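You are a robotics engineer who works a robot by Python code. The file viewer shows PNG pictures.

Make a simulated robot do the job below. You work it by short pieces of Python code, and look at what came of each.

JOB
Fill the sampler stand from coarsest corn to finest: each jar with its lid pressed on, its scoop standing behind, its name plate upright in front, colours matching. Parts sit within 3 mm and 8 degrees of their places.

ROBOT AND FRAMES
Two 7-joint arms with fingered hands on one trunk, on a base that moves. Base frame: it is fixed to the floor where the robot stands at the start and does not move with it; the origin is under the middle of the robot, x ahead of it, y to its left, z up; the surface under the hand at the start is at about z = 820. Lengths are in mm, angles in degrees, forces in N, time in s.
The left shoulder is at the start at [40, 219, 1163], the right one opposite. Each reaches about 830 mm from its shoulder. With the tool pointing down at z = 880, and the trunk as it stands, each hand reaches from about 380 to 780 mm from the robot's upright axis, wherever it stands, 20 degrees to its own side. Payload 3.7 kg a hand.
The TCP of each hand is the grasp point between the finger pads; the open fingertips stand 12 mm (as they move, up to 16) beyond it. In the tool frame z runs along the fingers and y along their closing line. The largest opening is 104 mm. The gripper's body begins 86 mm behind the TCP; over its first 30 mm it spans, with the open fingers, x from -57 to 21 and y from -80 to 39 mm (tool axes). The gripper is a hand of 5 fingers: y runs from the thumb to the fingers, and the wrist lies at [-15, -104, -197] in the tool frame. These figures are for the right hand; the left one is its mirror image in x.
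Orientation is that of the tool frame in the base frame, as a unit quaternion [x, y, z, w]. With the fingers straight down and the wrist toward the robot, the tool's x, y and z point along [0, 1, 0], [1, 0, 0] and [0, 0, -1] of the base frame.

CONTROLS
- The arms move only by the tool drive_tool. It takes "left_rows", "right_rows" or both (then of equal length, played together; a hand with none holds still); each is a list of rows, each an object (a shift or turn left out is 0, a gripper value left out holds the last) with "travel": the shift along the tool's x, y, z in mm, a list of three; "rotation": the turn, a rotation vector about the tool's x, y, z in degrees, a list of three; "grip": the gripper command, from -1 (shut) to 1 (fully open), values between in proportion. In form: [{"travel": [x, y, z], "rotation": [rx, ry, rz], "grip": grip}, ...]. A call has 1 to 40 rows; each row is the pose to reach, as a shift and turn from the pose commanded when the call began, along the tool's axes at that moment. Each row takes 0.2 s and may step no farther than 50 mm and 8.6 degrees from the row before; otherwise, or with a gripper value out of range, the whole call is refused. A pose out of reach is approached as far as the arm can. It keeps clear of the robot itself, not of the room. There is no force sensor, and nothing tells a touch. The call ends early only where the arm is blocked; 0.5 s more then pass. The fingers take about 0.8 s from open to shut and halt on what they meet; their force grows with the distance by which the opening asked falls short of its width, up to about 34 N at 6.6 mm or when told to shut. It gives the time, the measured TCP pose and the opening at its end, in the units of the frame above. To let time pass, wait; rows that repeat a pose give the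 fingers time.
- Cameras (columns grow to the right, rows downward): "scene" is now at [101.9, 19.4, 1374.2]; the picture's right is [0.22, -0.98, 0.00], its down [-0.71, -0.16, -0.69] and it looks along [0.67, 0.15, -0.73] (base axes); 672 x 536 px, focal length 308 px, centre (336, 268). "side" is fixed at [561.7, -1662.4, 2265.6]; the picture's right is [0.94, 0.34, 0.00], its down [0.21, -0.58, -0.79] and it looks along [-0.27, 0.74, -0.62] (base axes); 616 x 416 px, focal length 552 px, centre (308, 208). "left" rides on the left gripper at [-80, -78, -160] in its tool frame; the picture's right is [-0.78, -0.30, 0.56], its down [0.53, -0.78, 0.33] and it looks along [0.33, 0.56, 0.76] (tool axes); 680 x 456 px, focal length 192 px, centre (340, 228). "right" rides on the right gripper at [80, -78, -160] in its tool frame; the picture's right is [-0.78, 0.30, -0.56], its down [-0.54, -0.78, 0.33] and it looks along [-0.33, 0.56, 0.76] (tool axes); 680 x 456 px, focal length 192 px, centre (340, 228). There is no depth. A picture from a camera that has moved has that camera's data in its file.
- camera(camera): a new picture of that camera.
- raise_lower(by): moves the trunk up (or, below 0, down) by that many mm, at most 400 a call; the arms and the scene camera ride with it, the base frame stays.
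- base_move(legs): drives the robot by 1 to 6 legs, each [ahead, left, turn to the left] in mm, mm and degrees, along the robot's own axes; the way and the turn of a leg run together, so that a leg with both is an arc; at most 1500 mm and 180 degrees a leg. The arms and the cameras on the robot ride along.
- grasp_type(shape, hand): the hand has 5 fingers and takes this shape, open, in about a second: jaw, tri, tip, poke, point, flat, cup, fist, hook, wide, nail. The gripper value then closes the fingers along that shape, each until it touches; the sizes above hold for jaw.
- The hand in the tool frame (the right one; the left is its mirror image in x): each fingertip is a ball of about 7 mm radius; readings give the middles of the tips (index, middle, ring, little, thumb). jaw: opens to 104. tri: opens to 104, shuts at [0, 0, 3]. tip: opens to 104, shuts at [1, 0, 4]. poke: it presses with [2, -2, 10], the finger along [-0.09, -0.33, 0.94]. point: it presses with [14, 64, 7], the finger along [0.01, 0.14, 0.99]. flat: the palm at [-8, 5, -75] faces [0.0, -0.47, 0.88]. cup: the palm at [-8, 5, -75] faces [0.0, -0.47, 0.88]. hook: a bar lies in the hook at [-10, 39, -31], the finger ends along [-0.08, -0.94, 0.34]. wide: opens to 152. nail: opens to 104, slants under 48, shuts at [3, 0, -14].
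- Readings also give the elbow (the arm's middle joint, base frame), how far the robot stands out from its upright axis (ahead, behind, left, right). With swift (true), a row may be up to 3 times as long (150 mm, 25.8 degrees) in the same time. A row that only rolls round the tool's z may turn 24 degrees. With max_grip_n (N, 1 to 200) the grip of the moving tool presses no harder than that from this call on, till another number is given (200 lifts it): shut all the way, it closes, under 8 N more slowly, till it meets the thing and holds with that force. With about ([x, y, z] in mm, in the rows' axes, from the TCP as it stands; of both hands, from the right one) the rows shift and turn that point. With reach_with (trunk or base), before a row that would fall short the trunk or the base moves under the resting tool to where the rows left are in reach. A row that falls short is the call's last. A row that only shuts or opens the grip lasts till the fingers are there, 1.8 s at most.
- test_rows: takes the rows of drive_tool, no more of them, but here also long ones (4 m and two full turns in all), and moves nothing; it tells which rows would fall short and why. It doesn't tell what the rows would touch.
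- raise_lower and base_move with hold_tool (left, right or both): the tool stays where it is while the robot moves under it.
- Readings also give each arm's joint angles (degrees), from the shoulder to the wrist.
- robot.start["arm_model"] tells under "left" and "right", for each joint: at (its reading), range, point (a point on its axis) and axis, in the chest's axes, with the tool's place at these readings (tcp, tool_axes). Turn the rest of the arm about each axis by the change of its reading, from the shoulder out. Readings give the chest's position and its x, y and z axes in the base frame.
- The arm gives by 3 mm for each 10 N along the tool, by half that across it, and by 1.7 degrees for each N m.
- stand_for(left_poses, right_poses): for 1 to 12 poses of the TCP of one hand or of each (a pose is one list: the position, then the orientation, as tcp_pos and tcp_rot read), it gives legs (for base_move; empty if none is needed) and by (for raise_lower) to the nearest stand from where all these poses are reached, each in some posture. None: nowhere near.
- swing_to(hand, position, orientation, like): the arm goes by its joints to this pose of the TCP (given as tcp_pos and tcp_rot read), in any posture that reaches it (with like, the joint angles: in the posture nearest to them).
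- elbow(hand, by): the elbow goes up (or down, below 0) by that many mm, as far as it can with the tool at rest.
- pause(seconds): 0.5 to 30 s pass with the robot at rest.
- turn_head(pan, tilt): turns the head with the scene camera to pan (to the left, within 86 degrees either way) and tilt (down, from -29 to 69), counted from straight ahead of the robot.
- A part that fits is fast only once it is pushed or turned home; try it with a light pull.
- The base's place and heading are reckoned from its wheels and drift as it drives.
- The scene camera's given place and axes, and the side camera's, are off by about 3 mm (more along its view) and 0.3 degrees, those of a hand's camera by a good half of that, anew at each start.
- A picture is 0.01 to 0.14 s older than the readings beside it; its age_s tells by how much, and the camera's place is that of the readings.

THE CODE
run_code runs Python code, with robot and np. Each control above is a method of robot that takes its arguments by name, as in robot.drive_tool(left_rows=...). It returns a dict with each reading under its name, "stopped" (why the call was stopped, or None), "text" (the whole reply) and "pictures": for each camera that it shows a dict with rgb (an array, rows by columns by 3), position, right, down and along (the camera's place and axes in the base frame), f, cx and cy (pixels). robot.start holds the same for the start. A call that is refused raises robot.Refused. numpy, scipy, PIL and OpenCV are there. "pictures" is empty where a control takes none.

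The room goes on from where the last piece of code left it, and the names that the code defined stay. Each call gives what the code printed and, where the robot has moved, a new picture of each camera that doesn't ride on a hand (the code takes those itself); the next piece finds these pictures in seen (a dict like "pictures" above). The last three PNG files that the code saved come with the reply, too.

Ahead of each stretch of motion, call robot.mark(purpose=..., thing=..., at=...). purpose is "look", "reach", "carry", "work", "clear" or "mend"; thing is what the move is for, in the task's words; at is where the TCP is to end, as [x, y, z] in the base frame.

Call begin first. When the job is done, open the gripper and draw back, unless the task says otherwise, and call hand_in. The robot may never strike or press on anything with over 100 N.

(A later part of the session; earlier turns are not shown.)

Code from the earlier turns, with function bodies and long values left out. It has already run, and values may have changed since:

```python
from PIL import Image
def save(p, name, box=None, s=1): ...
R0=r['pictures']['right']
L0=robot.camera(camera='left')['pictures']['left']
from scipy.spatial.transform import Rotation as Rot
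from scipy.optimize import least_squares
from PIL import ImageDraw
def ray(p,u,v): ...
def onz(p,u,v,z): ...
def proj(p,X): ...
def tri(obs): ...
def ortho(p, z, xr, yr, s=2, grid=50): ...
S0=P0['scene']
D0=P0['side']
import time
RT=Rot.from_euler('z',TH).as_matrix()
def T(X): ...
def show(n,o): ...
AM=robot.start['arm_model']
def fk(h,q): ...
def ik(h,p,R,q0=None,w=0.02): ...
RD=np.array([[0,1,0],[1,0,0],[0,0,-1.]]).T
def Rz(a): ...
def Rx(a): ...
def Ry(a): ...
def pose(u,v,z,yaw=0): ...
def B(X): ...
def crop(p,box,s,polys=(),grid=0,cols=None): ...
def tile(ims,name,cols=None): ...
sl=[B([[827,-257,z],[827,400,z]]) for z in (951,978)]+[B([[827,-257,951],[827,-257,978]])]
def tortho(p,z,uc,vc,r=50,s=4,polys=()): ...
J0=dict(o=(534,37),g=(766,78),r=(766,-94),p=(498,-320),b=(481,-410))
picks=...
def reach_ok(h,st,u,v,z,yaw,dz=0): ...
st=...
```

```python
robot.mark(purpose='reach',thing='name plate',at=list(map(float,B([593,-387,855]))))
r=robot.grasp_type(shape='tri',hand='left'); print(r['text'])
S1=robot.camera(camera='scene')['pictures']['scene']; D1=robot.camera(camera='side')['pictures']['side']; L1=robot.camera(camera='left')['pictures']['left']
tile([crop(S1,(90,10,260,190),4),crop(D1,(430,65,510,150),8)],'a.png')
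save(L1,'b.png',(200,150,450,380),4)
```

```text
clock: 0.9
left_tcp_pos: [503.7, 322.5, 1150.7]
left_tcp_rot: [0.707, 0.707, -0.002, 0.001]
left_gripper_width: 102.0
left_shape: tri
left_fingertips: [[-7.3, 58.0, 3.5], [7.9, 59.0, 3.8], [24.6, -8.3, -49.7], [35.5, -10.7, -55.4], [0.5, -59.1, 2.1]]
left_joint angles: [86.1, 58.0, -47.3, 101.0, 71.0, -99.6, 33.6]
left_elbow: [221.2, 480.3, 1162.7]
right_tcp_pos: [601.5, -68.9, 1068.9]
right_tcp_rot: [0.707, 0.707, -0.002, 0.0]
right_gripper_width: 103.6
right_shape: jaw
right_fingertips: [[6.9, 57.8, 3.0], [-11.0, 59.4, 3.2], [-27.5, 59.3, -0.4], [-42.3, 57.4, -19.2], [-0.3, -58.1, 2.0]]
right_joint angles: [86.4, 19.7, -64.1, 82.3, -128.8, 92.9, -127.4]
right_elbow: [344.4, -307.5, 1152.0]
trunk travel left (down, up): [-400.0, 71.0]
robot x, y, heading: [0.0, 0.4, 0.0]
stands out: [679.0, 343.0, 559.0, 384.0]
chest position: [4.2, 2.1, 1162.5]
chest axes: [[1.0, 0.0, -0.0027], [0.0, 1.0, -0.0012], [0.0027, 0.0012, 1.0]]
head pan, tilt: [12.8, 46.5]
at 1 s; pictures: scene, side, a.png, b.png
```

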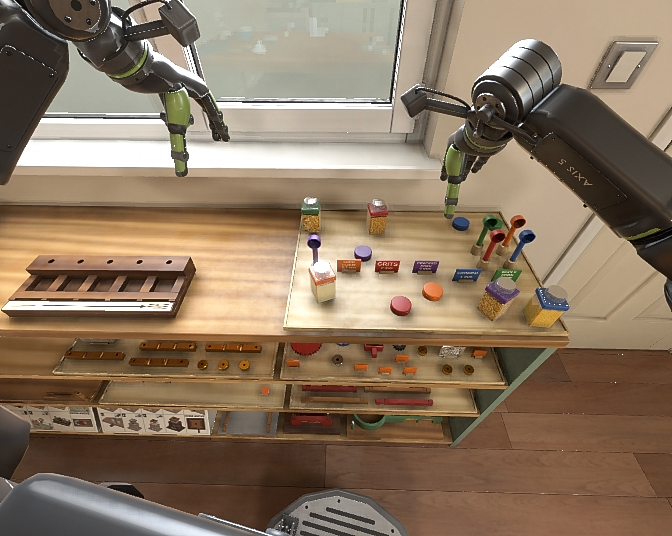

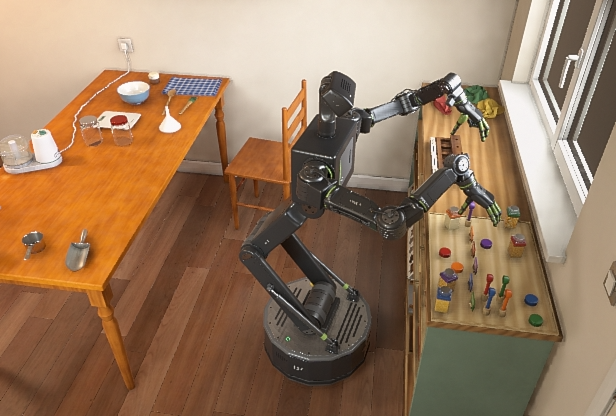

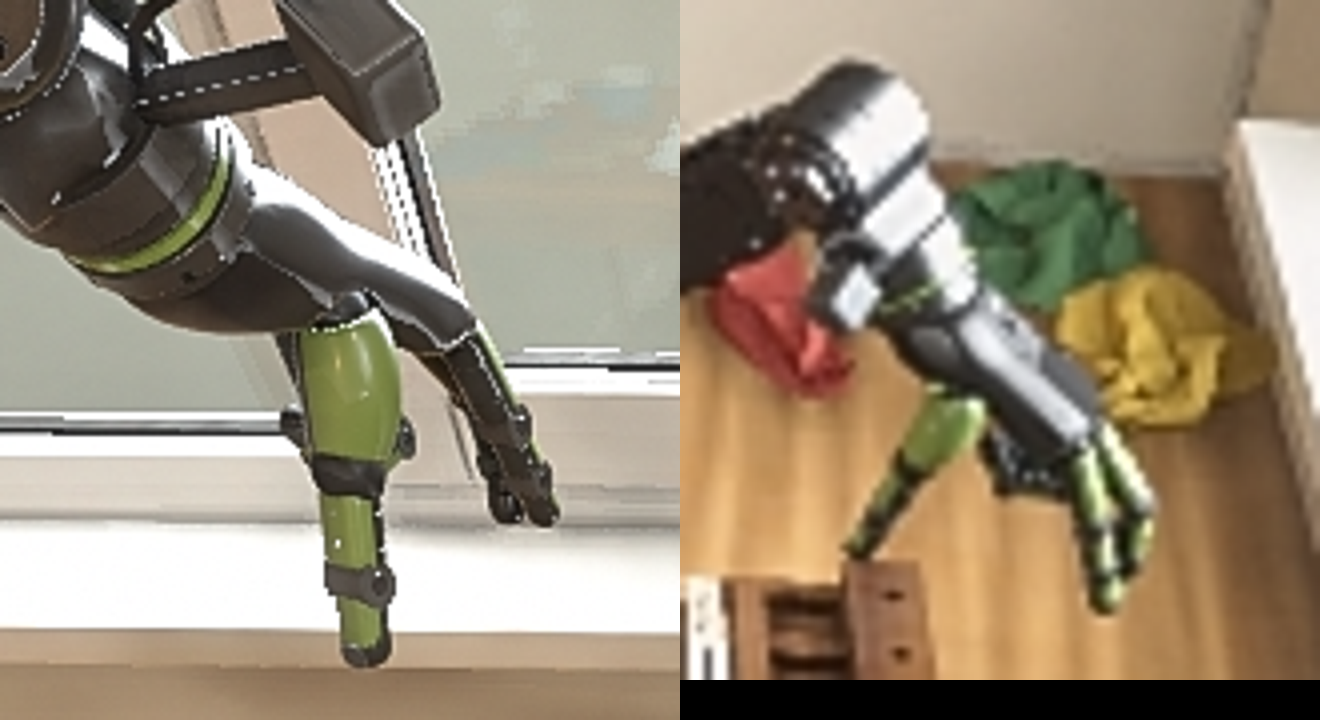

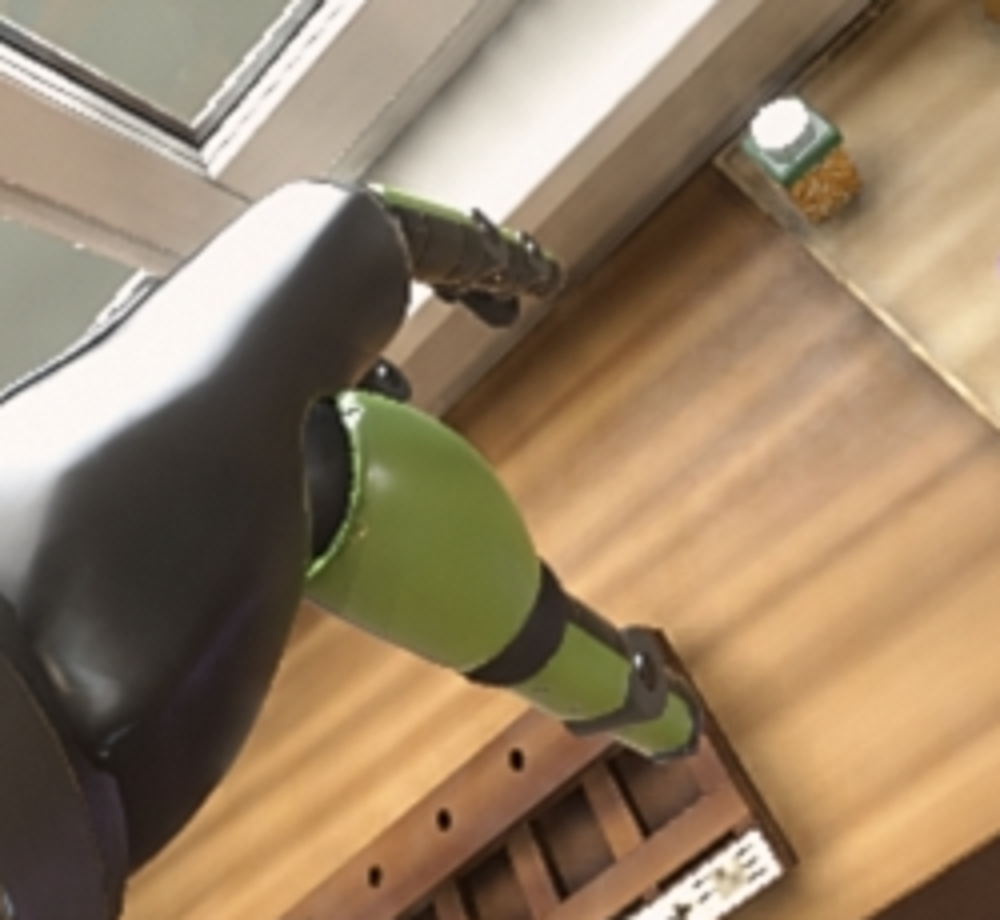

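```python
def tool(r,h='left'): return np.array(r[h+'_tcp_pos'],float),Rot.from_quat(r[h+'_tcp_rot']).as_matrix()
p,R=tool(r)
for n,a,b,c in [('idx mcp',(455,335),(390,225),(1083-680,455)),('idx pip',(505,425),(487,250),(1097-680,527)),('idx dip',(532,478),(525,265),(1102-680,572)),('idx tip',(543,510),(546,275),(1104-680,598)),
                ('th mcp',(348,475),(530,630),(918-680,470)),('th ip',(355,580),(630,685),(880-680,520)),('th tip',(366,645),(668,722),(858-680,548)),('th base',(345,325),(340,490),(955-680,405))]:
    X,e=tri([(S1,90+a[0]/4,10+a[1]/4),(L1,200+b[0]/4,150+b[1]/4),(D1,430+c[0]/8,65+c[1]/8)]); print(n,(X-p)@R,e)
def onplane(pic,u,v,p0,n):
    o,d=ray(pic,u,v); return o+d*((p0-o)@n)/(d@n)
for n,c,x in [('mid pip back',(1153,505),10),('mid mcp back',(1115,425),10),('idx pip back',(1112,525),-7),('curl low',(1000,493),28),('curl low2',(1060,493),28)]:
    print(n,(onplane(D1,430+(c[0]-680)/8,65+c[1]/8,p+R@[x,0,0],R[:,0])-p)@R)
print(repr(r['left_tcp_pos']),repr(r['left_tcp_rot']), L1['position'], repr(L1['along'].tolist()))
for pic in (L0,L1): print((pic['position']-p)@R, (np.array([pic['right'],pic['down'],pic['along']])@R).round(4).tolist())
```

```text
idx mcp [ -9.7  33.4 -70.3] [array([1.5, 1.7]), array([-4.1, -1.1]), array([-0.4,  0.1])]
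idx pip [-10.3  46.7 -34.2] [array([0.8, 1.5]), array([-2.8, -1.8]), array([-0.4,  0. ])]
idx dip [ -9.6  54.4 -11.1] [array([-0.1,  1.2]), array([-0.8, -1.8]), array([-0.2, -0.1])]
idx tip [-8.3 58.3  3.4] [array([-0.1,  0.9]), array([-0.4, -1.3]), array([-0.1, -0.1])]
th mcp [ -4.9 -42.1 -48.6] [array([1.5, 2.8]), array([-2.3, -5. ]), array([-0.6, -0.7])]
th ip [ -2.7 -53.6 -17.5] [array([2.1, 2.3]), array([-1.3, -1.2]), array([-0.1, -0.8])]
th tip [  0.  -60.5   2.3] [array([0. , 1.3]), array([ 1.1, -1.4]), array([ 0.2, -0.5])]
th base [-12.  -28.7 -90.8] [array([0.9, 2.8]), array([ 1.4, -3.5]), array([-0. , -0.9])]
mid pip back [ 10.   71.4 -40.4]
mid mcp back [ 10.  46. -79.]
idx pip back [ -7.   54.9 -35.2]
curl low [ 28.   -0.3 -23.2]
curl low2 [ 28.   27.6 -28.7]
[503.7, 322.5, 1150.7] [0.707, 0.707, -0.002, 0.001] [ 426.7  242.9 1311.2] [0.5558, 0.3319, -0.7622]
[ -80.2  -77.4 -159.8] [[-0.775, -0.2946, 0.559], [0.5354, -0.7759, 0.3334], [0.3355, 0.5578, 0.7592]]
[ -80.3  -77.2 -160.1] [[-0.7756, -0.2948, 0.5581], [0.5348, -0.7765, 0.3331], [0.3351, 0.5569, 0.76]]
at 1 s; pictures: none, as the robot has not moved
```

```python
last={}
def upd(r):
    last.update({k:v for k,v in r.items() if k not in('pictures',)}); 
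    if r.get('stopped'): print('STOPPED:',r['stopped'])
    return r
upd(r)
def base_to(u,v,ps):
    x,y,hd=last['robot x, y, heading']; tgt=B([u,v,0])[:2]; h1=ps+11.5; dh=h1-hd
    d=Rz(-(hd+dh/2))[:2,:2]@(tgt-[x,y])
    r=upd(robot.base_move(legs=[[float(d[0]),float(d[1]),float(dh)]]))
    x,y,hd=r['robot x, y, heading']; print('base',T([x,y,0])[:2],round(hd-11.5,2),'t',r['clock']); return r
PICS=[]
def shot(c='left'):
    r=robot.camera(camera=c); upd(r); p=r['pictures'][c]; p['cam']=c
    if 'left_tcp_pos' in last: p['tcp']=tool(last); p['tips']=np.array(last['left_fingertips']); p['base']=tuple(last['robot x, y, heading'])
    PICS.append(p); p['id']=len(PICS)-1; return p
robot.mark(purpose='reach',thing='green scoop',at=list(map(float,B([679,-343,935]))))
r=base_to(90,-200,-25); print(r['text'])
upd(robot.turn_head(pan=38,tilt=46))
L2=shot(); S2=shot('scene'); save(L2,'a.png',None,2)
```

```text
base [  90.6 -199.5] -25.1 t 3.2
clock: 3.2
left_tcp_pos: [694.5, 15.1, 1151.3]
left_tcp_rot: [0.785, 0.62, -0.002, 0.0]
left_gripper_width: 102.0
left_shape: tri
left_fingertips: [[-7.3, 58.0, 3.5], [7.9, 59.0, 3.8], [25.5, -7.5, -55.5], [36.5, -8.0, -60.5], [-0.2, -60.5, 1.9]]
left_joint angles: [86.1, 58.1, -47.3, 101.0, 71.1, -99.6, 33.6]
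left_elbow: [454.2, 236.2, 1168.5]
right_tcp_pos: [697.9, -387.3, 1069.4]
right_tcp_rot: [0.785, 0.619, -0.002, 0.0]
right_gripper_width: 103.6
right_shape: jaw
right_fingertips: [[6.9, 57.8, 3.0], [-11.0, 59.4, 3.2], [-27.5, 59.3, -0.4], [-42.3, 57.4, -19.2], [-0.3, -58.1, 2.0]]
right_joint angles: [86.3, 19.8, -64.1, 82.5, -128.8, 93.0, -127.3]
right_elbow: [390.3, -560.5, 1150.7]
trunk travel left (down, up): [-400.0, 71.0]
robot x, y, heading: [128.5, -177.4, -13.6]
stands out: [678.0, 343.0, 558.0, 385.0]
chest position: [132.0, -181.0, 1163.7]
chest axes: [[0.9725, -0.2328, -0.0031], [0.2328, 0.9725, -0.0007], [0.0031, -0.0001, 1.0]]
head pan, tilt: [12.8, 46.5]
at 4 s; pictures: scene, side, a.png
```

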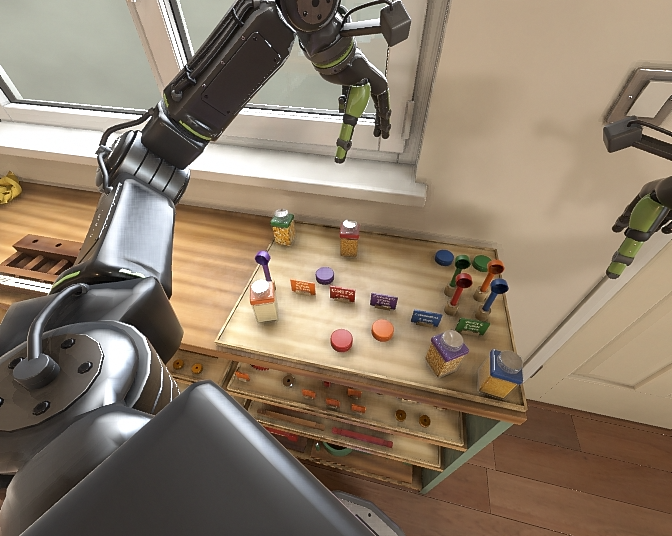

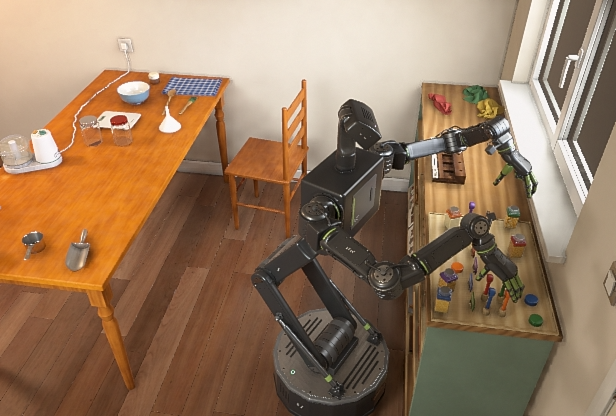

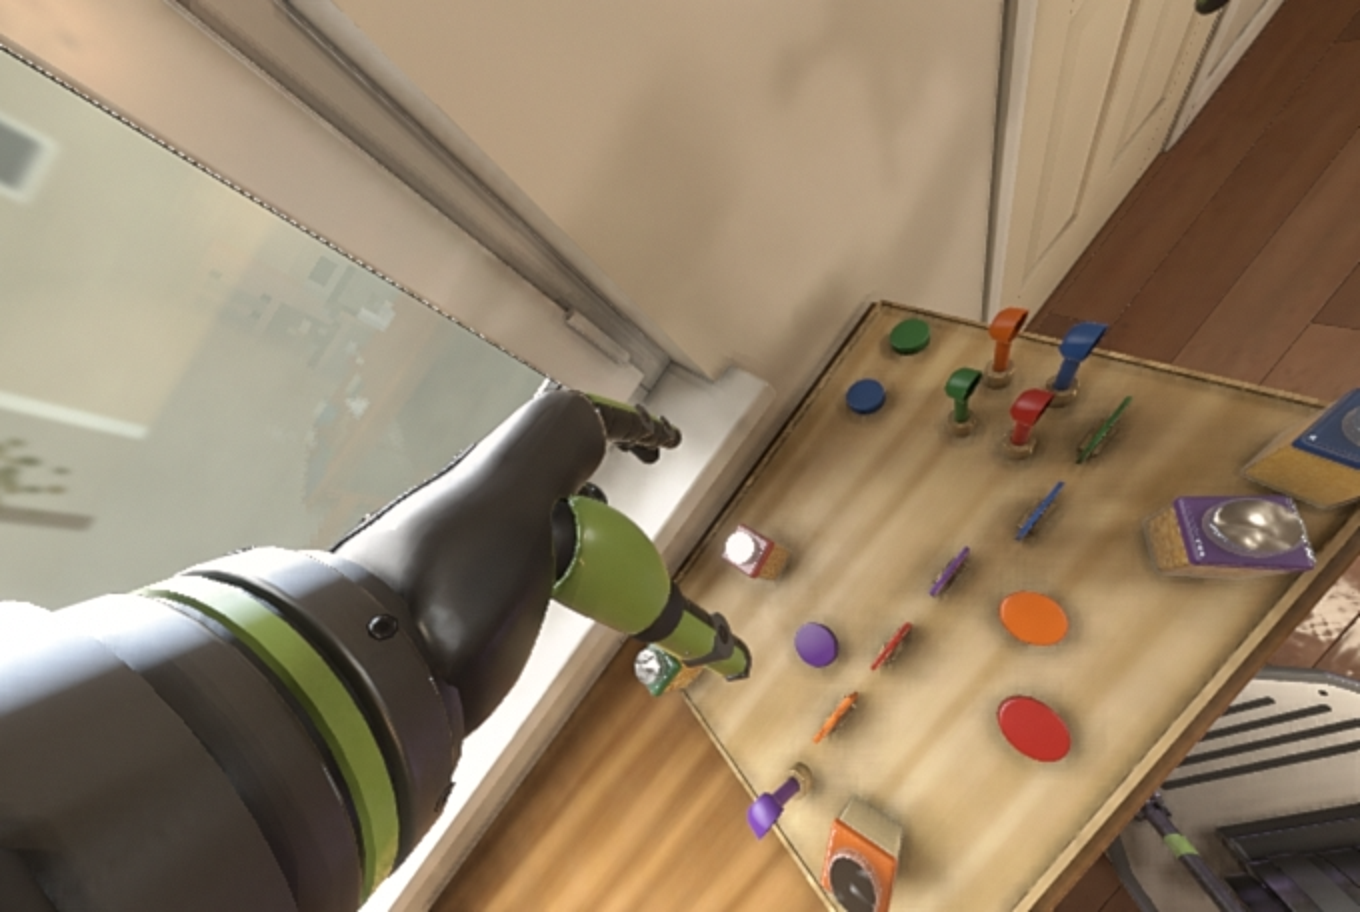

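```python
R2=shot('right')
tile([crop(L2,(460,140,580,240),7,grid=10),crop(S2,(435,245,520,325),8,grid=10)],'a.png')
tile([crop(R0,(40,175,130,245),8,grid=10),crop(L0,(575,0,680,95),7,grid=10)],'b.png')
save(R2,'c.png',None,2)
```

```text
at 4 s; pictures: a.png, b.png, c.png
```

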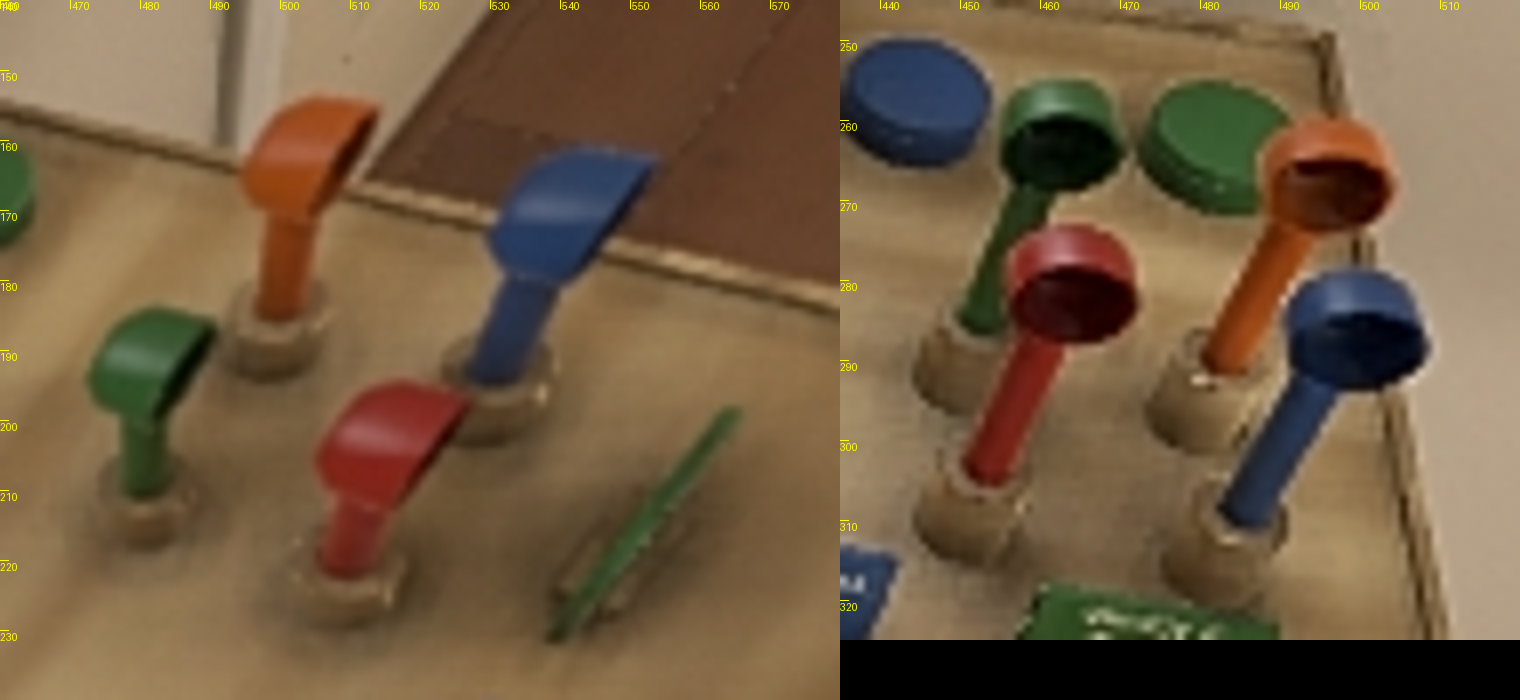

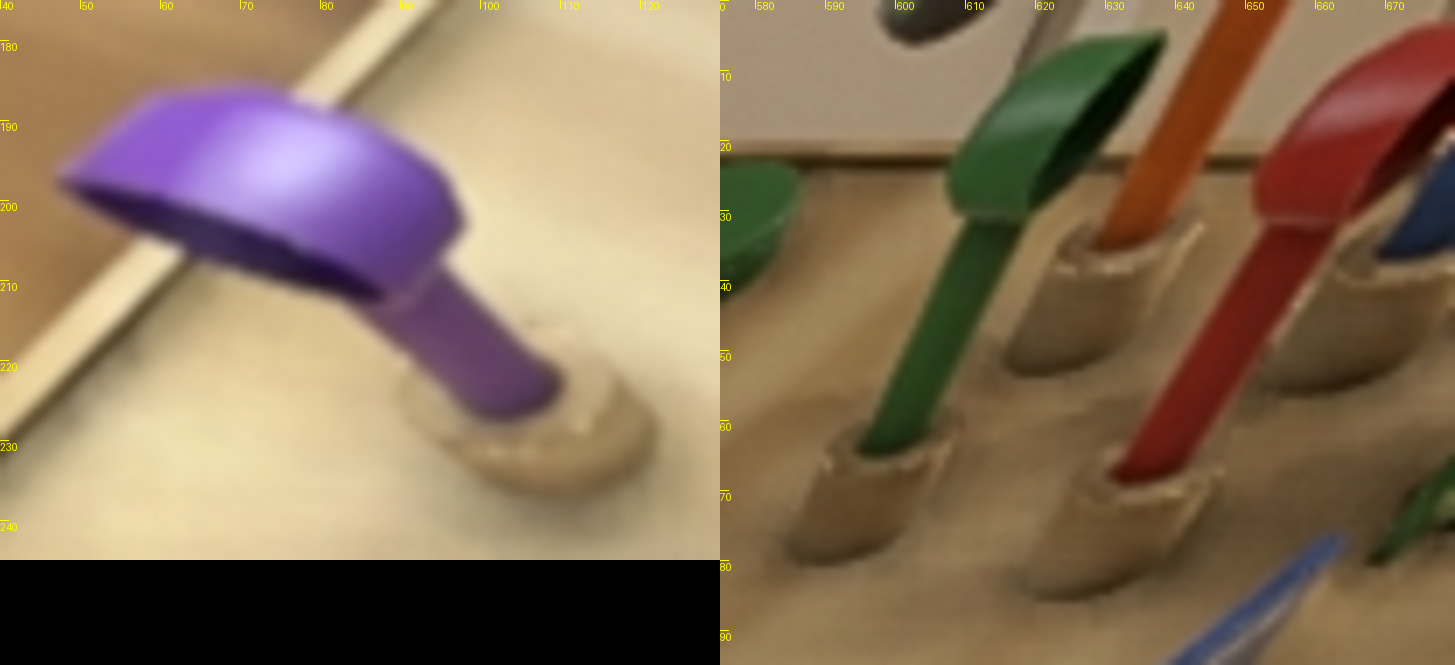

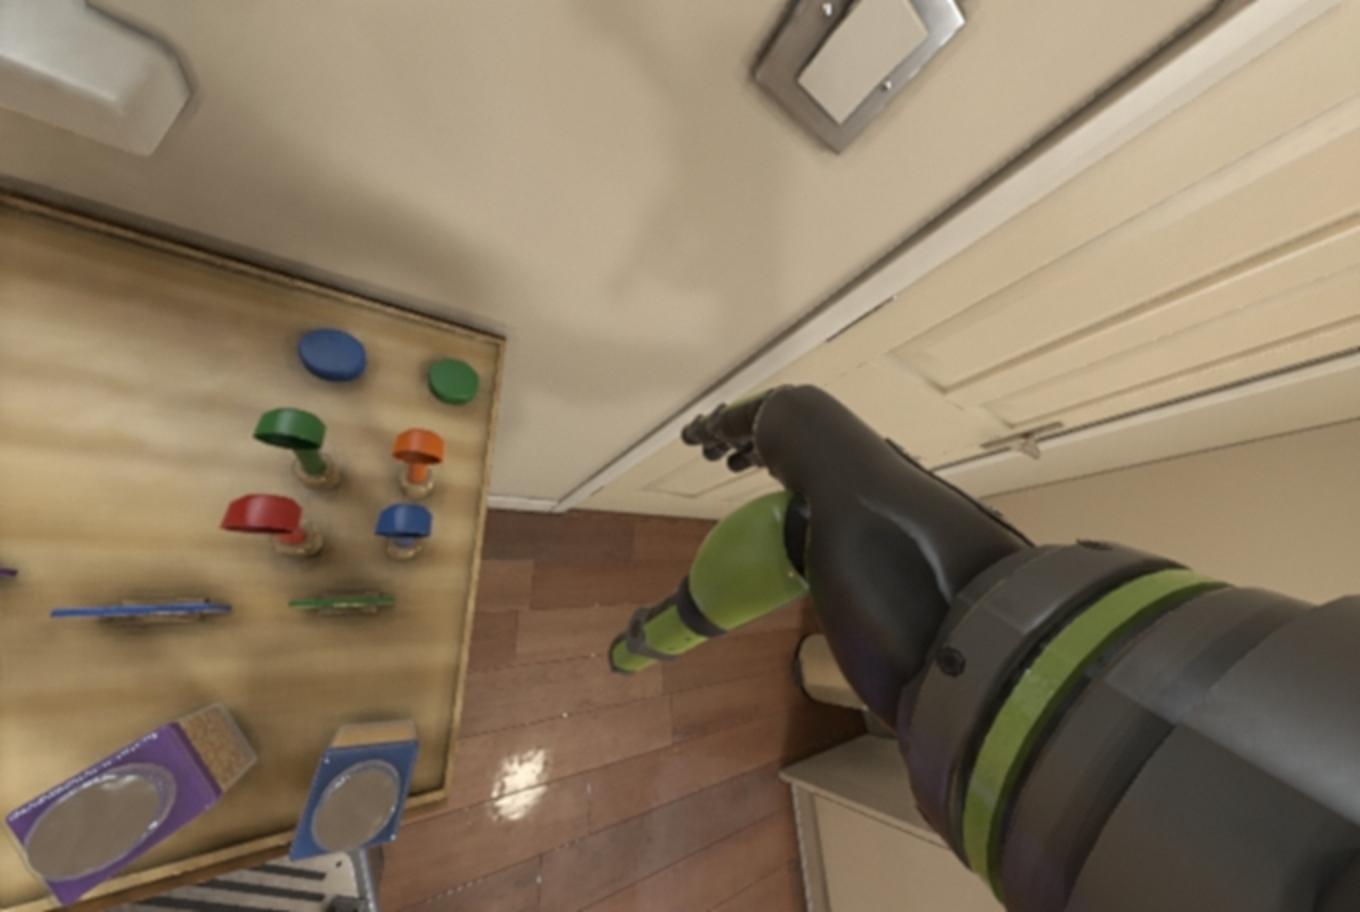

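```python
src=r'''
import numpy as np, cv2
from scipy.spatial.transform import Rotation as Rot
from scipy.spatial import ConvexHull
from scipy.ndimage import map_coordinates
P={}; PRI={}
def par(n,v,s,force=False):
    if n not in P or force: P[n]=float(v); PRI[n]=(float(v),float(s))
def rv(v):
    v=np.radians(np.asarray(v,float)); a=np.linalg.norm(v)
    K=np.array([[0,-v[2],v[1]],[v[2],0,-v[0]],[-v[1],v[0],0]])
    if a<1e-9: return np.eye(3)+K
    return np.eye(3)+np.sin(a)/a*K+(1-np.cos(a))/a**2*K@K
class Rec(dict):
    def __init__(s,d): s.d=d; s.used=set()
    def __getitem__(s,k): s.used.add(k); return s.d[k]
SIX=['x','y','z','a','b','c']
def regpic(p,cam,ep,name):
    p['cam']=cam; p['ep']=ep; p['nm']=name
    sc=(1.8,0.18) if cam in('left','right') else (3,0.3)
    for i,k in enumerate(SIX):
        par('%s.%s'%(cam,k),0,sc[i>2]); par('%s.%s'%(name,k),0,(0.25,0.05)[i>2])
    p['c0']=T(p['position']); p['R0']=np.array([T(p[k]) for k in('right','down','along')]).T
    U,_,Vt=np.linalg.svd(p['R0']); p['R0']=U@Vt
    p['f32']=p['rgb'].astype('f4')
    return p
EPC={}
def newep(ep,centre,prev=None,s=(6,0.5)):
    EPC[ep]=np.array([centre[0],centre[1],0.])
    v=[0,0,0]
    if prev is not None:
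        Rw,tw=epT(prev,P); d=Rw@EPC[ep]+tw-EPC[ep]; v=[d[0],d[1],P['e%s.t'%prev]]
    par('e%s.u'%ep,v[0],s[0]);par('e%s.v'%ep,v[1],s[0]);par('e%s.t'%ep,v[2],s[1])
def epT(ep,Q):
    R=rv([0,0,Q['e%s.t'%ep]]); c=EPC[ep]
    return R,c-R@c+[Q['e%s.u'%ep],Q['e%s.v'%ep],0]
def campose(p,Q):
    d=np.array([Q['%s.%s'%(p['cam'],k)]+Q['%s.%s'%(p['nm'],k)] for k in SIX])
    c=p['c0']+p['R0']@d[:3]; R=p['R0']@rv(d[3:])
    Re,te=epT(p['ep'],Q)
    return Re@c+te,Re@R
def wproj(p,X,Q=None):
    c,R=campose(p,P if Q is None else Q); Y=(np.asarray(X,float)-c)@R
    return Y[...,:2]/Y[...,2:]*p['f']+[p['cx'],p['cy']]
def wpic(p):
    c,R=campose(p,P); q=dict(p); q.update(position=c,right=R[:,0],down=R[:,1],along=R[:,2]); return q
def samp(p,uv):
    return np.stack([map_coordinates(p['f32'][...,k],[uv[...,1]-.5,uv[...,0]-.5],order=1,mode='nearest') for k in range(3)],-1)
def iscol(c,col):
    c=np.asarray(c,'f4'); h=cv2.cvtColor(c.reshape(-1,1,3)/255,cv2.COLOR_RGB2HSV).reshape(c.shape); H,S,V=h[...,0],h[...,1],h[...,2]
    if col=='g': return (H>85)&(H<165)&(S>.3)
    if col=='b': return (H>195)&(H<240)&(S>.3)
    if col=='p': return (H>250)&(H<325)&(S>.25)
    if col=='r': return ((H>338)|(H<9))&(S>.5)
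    if col=='o': return (H>12)&(H<29)&(S>.72)&(V>.35)
def findedge(p,uv,n,r,col=None,sign=0,thr=6):
    s=np.arange(-r-2.5,r+2.51,.25); prof=samp(p,uv[:,None]+n[:,None]*s[None,:,None])
    g=prof[:,4:]-prof[:,:-4]; sg=s[2:-2]; m=np.linalg.norm(g,axis=-1)
    if sign: m=m*(g.sum(-1)*sign>0)
    w=m*np.exp(-.5*(sg/(r*.8))**2)*(np.abs(sg)<=r)
    if col:
        k=iscol(prof,col); i=np.arange(len(sg))+2
        w=w*k[:,np.clip(i-6,0,len(s)-1)]*~k[:,np.clip(i+7,0,len(s)-1)]
    j=w.argmax(1); N=np.arange(len(uv)); ok=w[N,j]>0
    for _ in range(3):
        jl=np.clip(j-1,0,len(sg)-1);jr=np.clip(j+1,0,len(sg)-1); j=np.where(m[N,jl]>m[N,j],jl,np.where(m[N,jr]>m[N,j],jr,j))
    d=g[N,j]/(m[N,j][:,None]+1e-6); gg=np.clip((g*d[:,None]).sum(-1)-.35*m[N,j][:,None],0,None)*(np.abs(sg[None]-sg[j][:,None])<=1.5)
    off=(gg*sg).sum(1)/(gg.sum(1)+1e-6)
    H,W=p['rgb'].shape[:2]
    ok&=(m[N,j]>thr)&(uv[:,0]>4)&(uv[:,1]>4)&(uv[:,0]<W-4)&(uv[:,1]<H-4)
    if 'mask' in p:
        e=np.clip((uv+n*off[:,None]).astype(int),0,[W-1,H-1]); ok&=~p['mask'][e[:,1],e[:,0]]
    return off,ok
class Blk:
    """fn(Q)->vertices. kind: hull (convex outline), side (only the long outline edges), segs (pairs of vertices)"""
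    def __init__(s,p,fn,kind='hull',col=None,sign=0,sig=.5,thr=6,rel=False): s.__dict__.update(p=p,fn=fn,kind=kind,col=col,sign=sign,sig=sig,thr=thr,rel=rel)
    def meas(s,r):
        V=s.fn(P); uv=wproj(s.p,V); s.i=np.zeros(0,int)
        c,R=campose(s.p,P)
        if (((V-c)@R)[:,2]<20).any(): return
        if s.kind=='segs': E=np.arange(len(V)).reshape(-1,2)
        else:
            h=ConvexHull(uv).vertices; E=np.c_[h,np.roll(h,-1)]
            if s.kind=='side': E=E[(E[:,0]<len(V)//2)!=(E[:,1]<len(V)//2)]
        if len(E)==0: return
        L=np.linalg.norm(uv[E[:,1]]-uv[E[:,0]],axis=1); cum=np.r_[0,np.cumsum(L)]; ss=np.arange(.75,cum[-1],1.5)
        if len(ss)==0: return
        k=np.searchsorted(cum,ss)-1; t=(ss-cum[k])/L[k]; i,j=E[k].T
        d=(uv[j]-uv[i])/L[k][:,None]; n=np.c_[d[:,1],-d[:,0]]; x=uv[i]+(uv[j]-uv[i])*t[:,None]
        off,ok=findedge(s.p,x,n,r,s.col,s.sign,s.thr)
        s.i,s.j,s.t,s.n,s.e=i[ok],j[ok],t[ok],n[ok],(x+n*off[:,None])[ok]
    def res(s,Q):
        uv=wproj(s.p,s.fn(Q),Q); x=uv[s.i]+(uv[s.j]-uv[s.i])*s.t[:,None]
        b=Q['%s.bias'%s.p['cam']] if s.col else 0
        return (((x-s.e)*s.n).sum(1)+b)/s.sig
class Pt:
    def __init__(s,p,fn,uv,sig=.4): s.p=p;s.fn=fn;s.e=np.array(uv,float).reshape(-1,2);s.sig=sig;s.i=s.e;s.kind='pt'
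    def meas(s,r): pass
    def res(s,Q): return ((wproj(s.p,s.fn(Q),Q)-s.e)/s.sig).ravel()
def solve(blks,free,rs=(4,3,2,1.5),it=2,cov=False):
    """free: predicate on the parameter name"""
    for r in rs:
        for b in blks: b.meas(r)
        bl=[b for b in blks if len(b.i)]
        for b in bl:
            q=Rec(P); b.res(q); b.used=[k for k in q.used if free(k)]
        names=sorted({k for b in bl for k in b.used}); ix={k:i for i,k in enumerate(names)}
        for _ in range(it):
            A=np.diag([1/PRI[k][1]**2 for k in names]); g=np.array([(P[k]-PRI[k][0])/PRI[k][1]**2 for k in names])
            for b in bl:
                if not b.used: continue
                r0=b.res(P); J=np.zeros((len(r0),len(b.used)))
                for c,k in enumerate(b.used):
                    v=P[k]; P[k]=v+.01; J[:,c]=(b.res(P)-r0)/.01; P[k]=v
                w=1/(1+(r0/max(1.,r*.6))**2) if b.kind!='pt' else 1/np.sqrt(1+(r0/3)**2)
                I=[ix[k] for k in b.used]; A[np.ix_(I,I)]+=J.T@(J*w[:,None]); g[I]+=J.T@(w*r0)
            dx=-np.linalg.solve(A,g)
            for k in names: P[k]+=dx[ix[k]]
    sd=np.sqrt(np.diag(np.linalg.inv(A)))
    return dict(zip(names,sd))
def circ(r,n=32):
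    a=np.arange(n)*2*np.pi/n; return np.c_[np.cos(a),np.sin(a)]*r
def cyl(r0,z0,r1,z1,n=32): return np.r_[np.c_[circ(r0,n),np.full(n,z0)],np.c_[circ(r1,n),np.full(n,z1)]]
def rbox(a,b,z0,z1,r=1.):
    pts=[]
    for k,(sx,sy) in enumerate([(1,1),(-1,1),(-1,-1),(1,-1)]):
        for t in np.radians(90*k+np.array([0,30,60,90])): pts.append([sx*(a/2-r)+r*np.cos(t),sy*(b/2-r)+r*np.sin(t)])
    pts=np.array(pts); n=len(pts); return np.r_[np.c_[pts,np.full(n,z0)],np.c_[pts,np.full(n,z1)]]
def opose(n,Q): return np.array([Q[n+'.x'],Q[n+'.y'],Q[n+'.z']]),rv([Q[n+'.a'],Q[n+'.b'],0])@rv([0,0,Q[n+'.c']])
def obj(n,x,y,z=0,c=0,sxy=5,sz=.02,sab=.02,sc=10,a=0,b=0):
    for k,v,s in zip(SIX,(x,y,z,a,b,c),(sxy,sxy,sz,sab,sab,sc)): par(n+'.'+k,v,s,True)
def place(n,loc,zb='tray.z'):
    def fn(Q):
        t,R=opose(n,Q); return loc(Q)@R.T+t+[0,0,Q[zb] if zb else 0]
    return fn
def m_lid(Q): return np.r_[cyl(Q['lid.r'],0,Q['lid.r'],Q['lid.h']-1),cyl(Q['lid.r']-.3,Q['lid.h']-.3,Q['lid.r']-1,Q['lid.h'])]
def m_plate(Q): return rbox(Q['pl.t'],Q['pl.w'],0,Q['pl.h'],.5)
def m_cup(Q):
    c=cyl(Q['cup.r0'],Q['cup.x0'],Q['cup.r1'],Q['cup.x1']); return np.c_[c[:,2],c[:,0],c[:,1]+Q['cup.z']]
def m_rim(Q):
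    c=circ(Q['cup.r0']); return np.c_[np.full(len(c),Q['cup.x0']),c[:,0],c[:,1]+Q['cup.z']]
def m_handle(z0,z1): return lambda Q: cyl(Q['han.r'],z0,Q['han.r'],z1)
def m_collar(Q): return np.r_[rbox(Q['col.w'],Q['col.w'],Q['col.z0'],Q['col.z1']-2,3),rbox(Q['col.w']-4,Q['col.w']-4,Q['col.z1']-2,Q['col.z1'],2)]
def view(p,blks,box=None,s=6,extra=(),pad=12,pts=True,grid=0):
    from PIL import Image,ImageDraw
    bl=[b for b in blks if b.p is p]
    if box is None:
        a=np.concatenate([wproj(p,b.fn(P)) for b in bl]); H,W=p['rgb'].shape[:2]
        box=(int(max(0,a[:,0].min()-pad)),int(max(0,a[:,1].min()-pad)),int(min(W,a[:,0].max()+pad)),int(min(H,a[:,1].max()+pad)))
    im=crop(wpic(p),box,s,extra,grid=grid); d=ImageDraw.Draw(im)
    for b in bl:
        uv=(wproj(p,b.fn(P))-box[:2])*s
        if b.kind=='segs':
            for e in uv.reshape(-1,2,2): d.line([tuple(x) for x in e],fill=(0,255,255))
        elif b.kind=='pt':
            for x in uv.reshape(-1,2): d.ellipse([x[0]-3,x[1]-3,x[0]+3,x[1]+3],outline=(0,255,255))
        else:
            h=ConvexHull(uv).vertices; d.line([tuple(x) for x in uv[np.r_[h,h[0]]]],fill=(0,255,255))
        if pts and len(b.i):
            for x in (b.e-box[:2])*s: d.rectangle([x[0]-.5,x[1]-.5,x[0]+.5,x[1]+.5],fill=(255,255,0))
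    return im
def pp(pre,sd=None): print(' '.join('%s=%.2f%s'%(k,P[k],'(%.2f)'%sd[k] if sd and k in sd else '') for k in P if k.startswith(pre)))
'''
open('/workdir/fitlib.py','w').write(src); exec(src)
newep(0,(0,0),s=(.001,.0001)); newep(1,(90,-200))
for p_,c_,e_,n_ in [(S0,'scene',0,'S0'),(L0,'left',0,'L0'),(R0,'right',0,'R0'),(D0,'side',0,'D0'),(L2,'left',1,'L2'),(R2,'right',1,'R2'),(S2,'scene',1,'S2')]: regpic(p_,c_,e_,n_)
for c_ in ('scene','left','right','side'): par(c_+'.bias',0,.15)
par('tray.z',823,3);par('lid.r',22,3);par('lid.h',16,3);par('pl.t',4,1);par('pl.w',58,3);par('pl.h',36,3);par('pl.z',826,4)
par('cup.r0',15,2);par('cup.r1',13,2);par('cup.x0',-7,2);par('cup.x1',7,2);par('cup.z',106,4);par('han.r',5,1)
par('col.w',46,2);par('col.z0',74,4);par('col.z1',84,4)
OB={}
for k,(u,v) in dict(r=(503,-130),o=(544,-207),p=(663,-55.5),b=(787.5,-330),g=(787,-420)).items():
    obj('L'+k,u,v,sc=.01); OB['L'+k]=[(place('L'+k,m_lid),'hull')]
for k,(u,v) in dict(o=(610,-20),r=(611,-110),p=(611,-200),b=(593,-295),g=(593,-387)).items():
    obj('P'+k,u,v,sab=1,sc=2); OB['P'+k]=[(place('P'+k,m_plate,'pl.z'),'hull')]
for k,(u,v) in dict(p=(601,57.5),g=(680,-344),r=(629,-344),o=(680,-409),b=(628,-409)).items():
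    obj('S'+k,u,v,sab=1,sc=5); OB['S'+k]=[(place('S'+k,m_cup),'hull'),(place('S'+k,m_handle(32,85)),'side')]
for k,c_ in dict(o=23,g=-3,r=8,p=37,b=-5).items():
    obj('J'+k,*J0[k],c=c_); OB['J'+k]=[(place('J'+k,m_collar),'hull')]
def blocks(p,names): return [Blk(p,fn,kind,col=n[1]) for n in names for fn,kind in OB[n]]
ALL=list(OB)
BL=[]
for p_ in (S0,L0,R0,L2,R2,S2): BL+=blocks(p_,ALL)
t0=time.time(); sd=solve(BL,lambda k:True,rs=(5,4,3,2,1.5)); print(time.time()-t0)
for pre in ('e1','left.','right.','scene.','tray','lid','pl.','cup','han','col'): pp(pre,sd)
for n in ALL: pp(n+'.')
view(L2,BL,(340,140,680,456),4).save('a.png'); view(R2,BL,(0,150,260,456),4).save('b.png'); view(S2,BL,(240,200,540,410),5).save('c.png')
```

```text
27.262331008911133
e1.u=0.52(0.53) e1.v=-0.93(0.82) e1.t=-0.17(0.05)
left.x=0.61(1.04) left.y=-0.57(0.93) left.z=0.09(1.01) left.a=0.14(0.07) left.b=0.03(0.07) left.c=-0.19(0.08) left.bias=-0.03(0.04)
right.x=-2.67(0.92) right.y=-1.66(0.85) right.z=-0.77(0.98) right.a=-0.36(0.08) right.b=0.12(0.08) right.c=-0.06(0.09) right.bias=-0.07(0.05)
scene.x=-0.42(1.16) scene.y=2.61(1.14) scene.z=0.09(1.27) scene.a=0.07(0.07) scene.b=-0.07(0.09) scene.c=0.02(0.08) scene.bias=-0.06(0.04)
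tray.z=824.62(1.39)
lid.r=21.82(0.09) lid.h=15.63(0.24)
pl.t=2.95(0.20) pl.w=56.26(0.27) pl.h=33.00(0.43) pl.z=829.49(1.41)
cup.r0=14.91(0.10) cup.r1=12.72(0.11) cup.x0=-8.30(0.14) cup.x1=7.85(0.19) cup.z=101.74(0.32)
han.r=5.59(0.07)
col.w=45.03(0.17) col.z0=65.90(0.32) col.z1=75.96(0.41)
Lr.x=503.43 Lr.y=-131.62 Lr.z=-0.00 Lr.a=-0.00 Lr.b=-0.00 Lr.c=-0.00
Lo.x=544.45 Lo.y=-207.77 Lo.z=0.00 Lo.a=-0.00 Lo.b=0.00 Lo.c=0.00
Lp.x=663.93 Lp.y=-56.22 Lp.z=0.00 Lp.a=-0.00 Lp.b=0.00 Lp.c=0.00
Lb.x=790.11 Lb.y=-332.95 Lb.z=-0.00 Lb.a=0.00 Lb.b=-0.00 Lb.c=0.00
Lg.x=790.51 Lg.y=-424.30 Lg.z=0.00 Lg.a=-0.00 Lg.b=-0.00 Lg.c=-0.00
Po.x=609.43 Po.y=-19.99 Po.z=0.00 Po.a=0.45 Po.b=-3.21 Po.c=-0.13
Pr.x=609.62 Pr.y=-110.35 Pr.z=-0.00 Pr.a=-0.15 Pr.b=-0.88 Pr.c=0.53
Pp.x=609.66 Pp.y=-201.01 Pp.z=-0.00 Pp.a=-0.02 Pp.b=0.14 Pp.c=0.36
Pb.x=585.74 Pb.y=-291.89 Pb.z=-0.00 Pb.a=-0.81 Pb.b=0.87 Pb.c=0.09
Pg.x=586.34 Pg.y=-382.50 Pg.z=0.00 Pg.a=0.03 Pg.b=0.47 Pg.c=0.33
Sp.x=601.94 Sp.y=56.54 Sp.z=0.00 Sp.a=-0.65 Sp.b=0.18 Sp.c=1.41
Sg.x=683.24 Sg.y=-345.07 Sg.z=-0.00 Sg.a=-0.21 Sg.b=-0.12 Sg.c=0.14
Sr.x=630.55 Sr.y=-344.71 Sr.z=0.00 Sr.a=0.05 Sr.b=0.27 Sr.c=0.86
So.x=683.62 So.y=-408.92 So.z=-0.00 So.a=0.03 So.b=-0.39 So.c=-0.13
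Sb.x=630.55 Sb.y=-408.80 Sb.z=-0.00 Sb.a=0.23 Sb.b=0.20 Sb.c=0.21
Jo.x=535.27 Jo.y=37.97 Jo.z=0.00 Jo.a=-0.00 Jo.b=0.00 Jo.c=23.66
Jg.x=769.73 Jg.y=79.91 Jg.z=-0.00 Jg.a=-0.00 Jg.b=0.00 Jg.c=-1.37
Jr.x=765.40 Jr.y=-93.97 Jr.z=-0.00 Jr.a=-0.00 Jr.b=-0.00 Jr.c=8.06
Jp.x=498.38 Jp.y=-322.75 Jp.z=-0.00 Jp.a=-0.00 Jp.b=-0.00 Jp.c=34.81
Jb.x=479.13 Jb.y=-411.82 Jb.z=0.00 Jb.a=-0.00 Jb.b=0.00 Jb.c=-7.52
at 4 s; pictures: a.png, b.png, c.png
```

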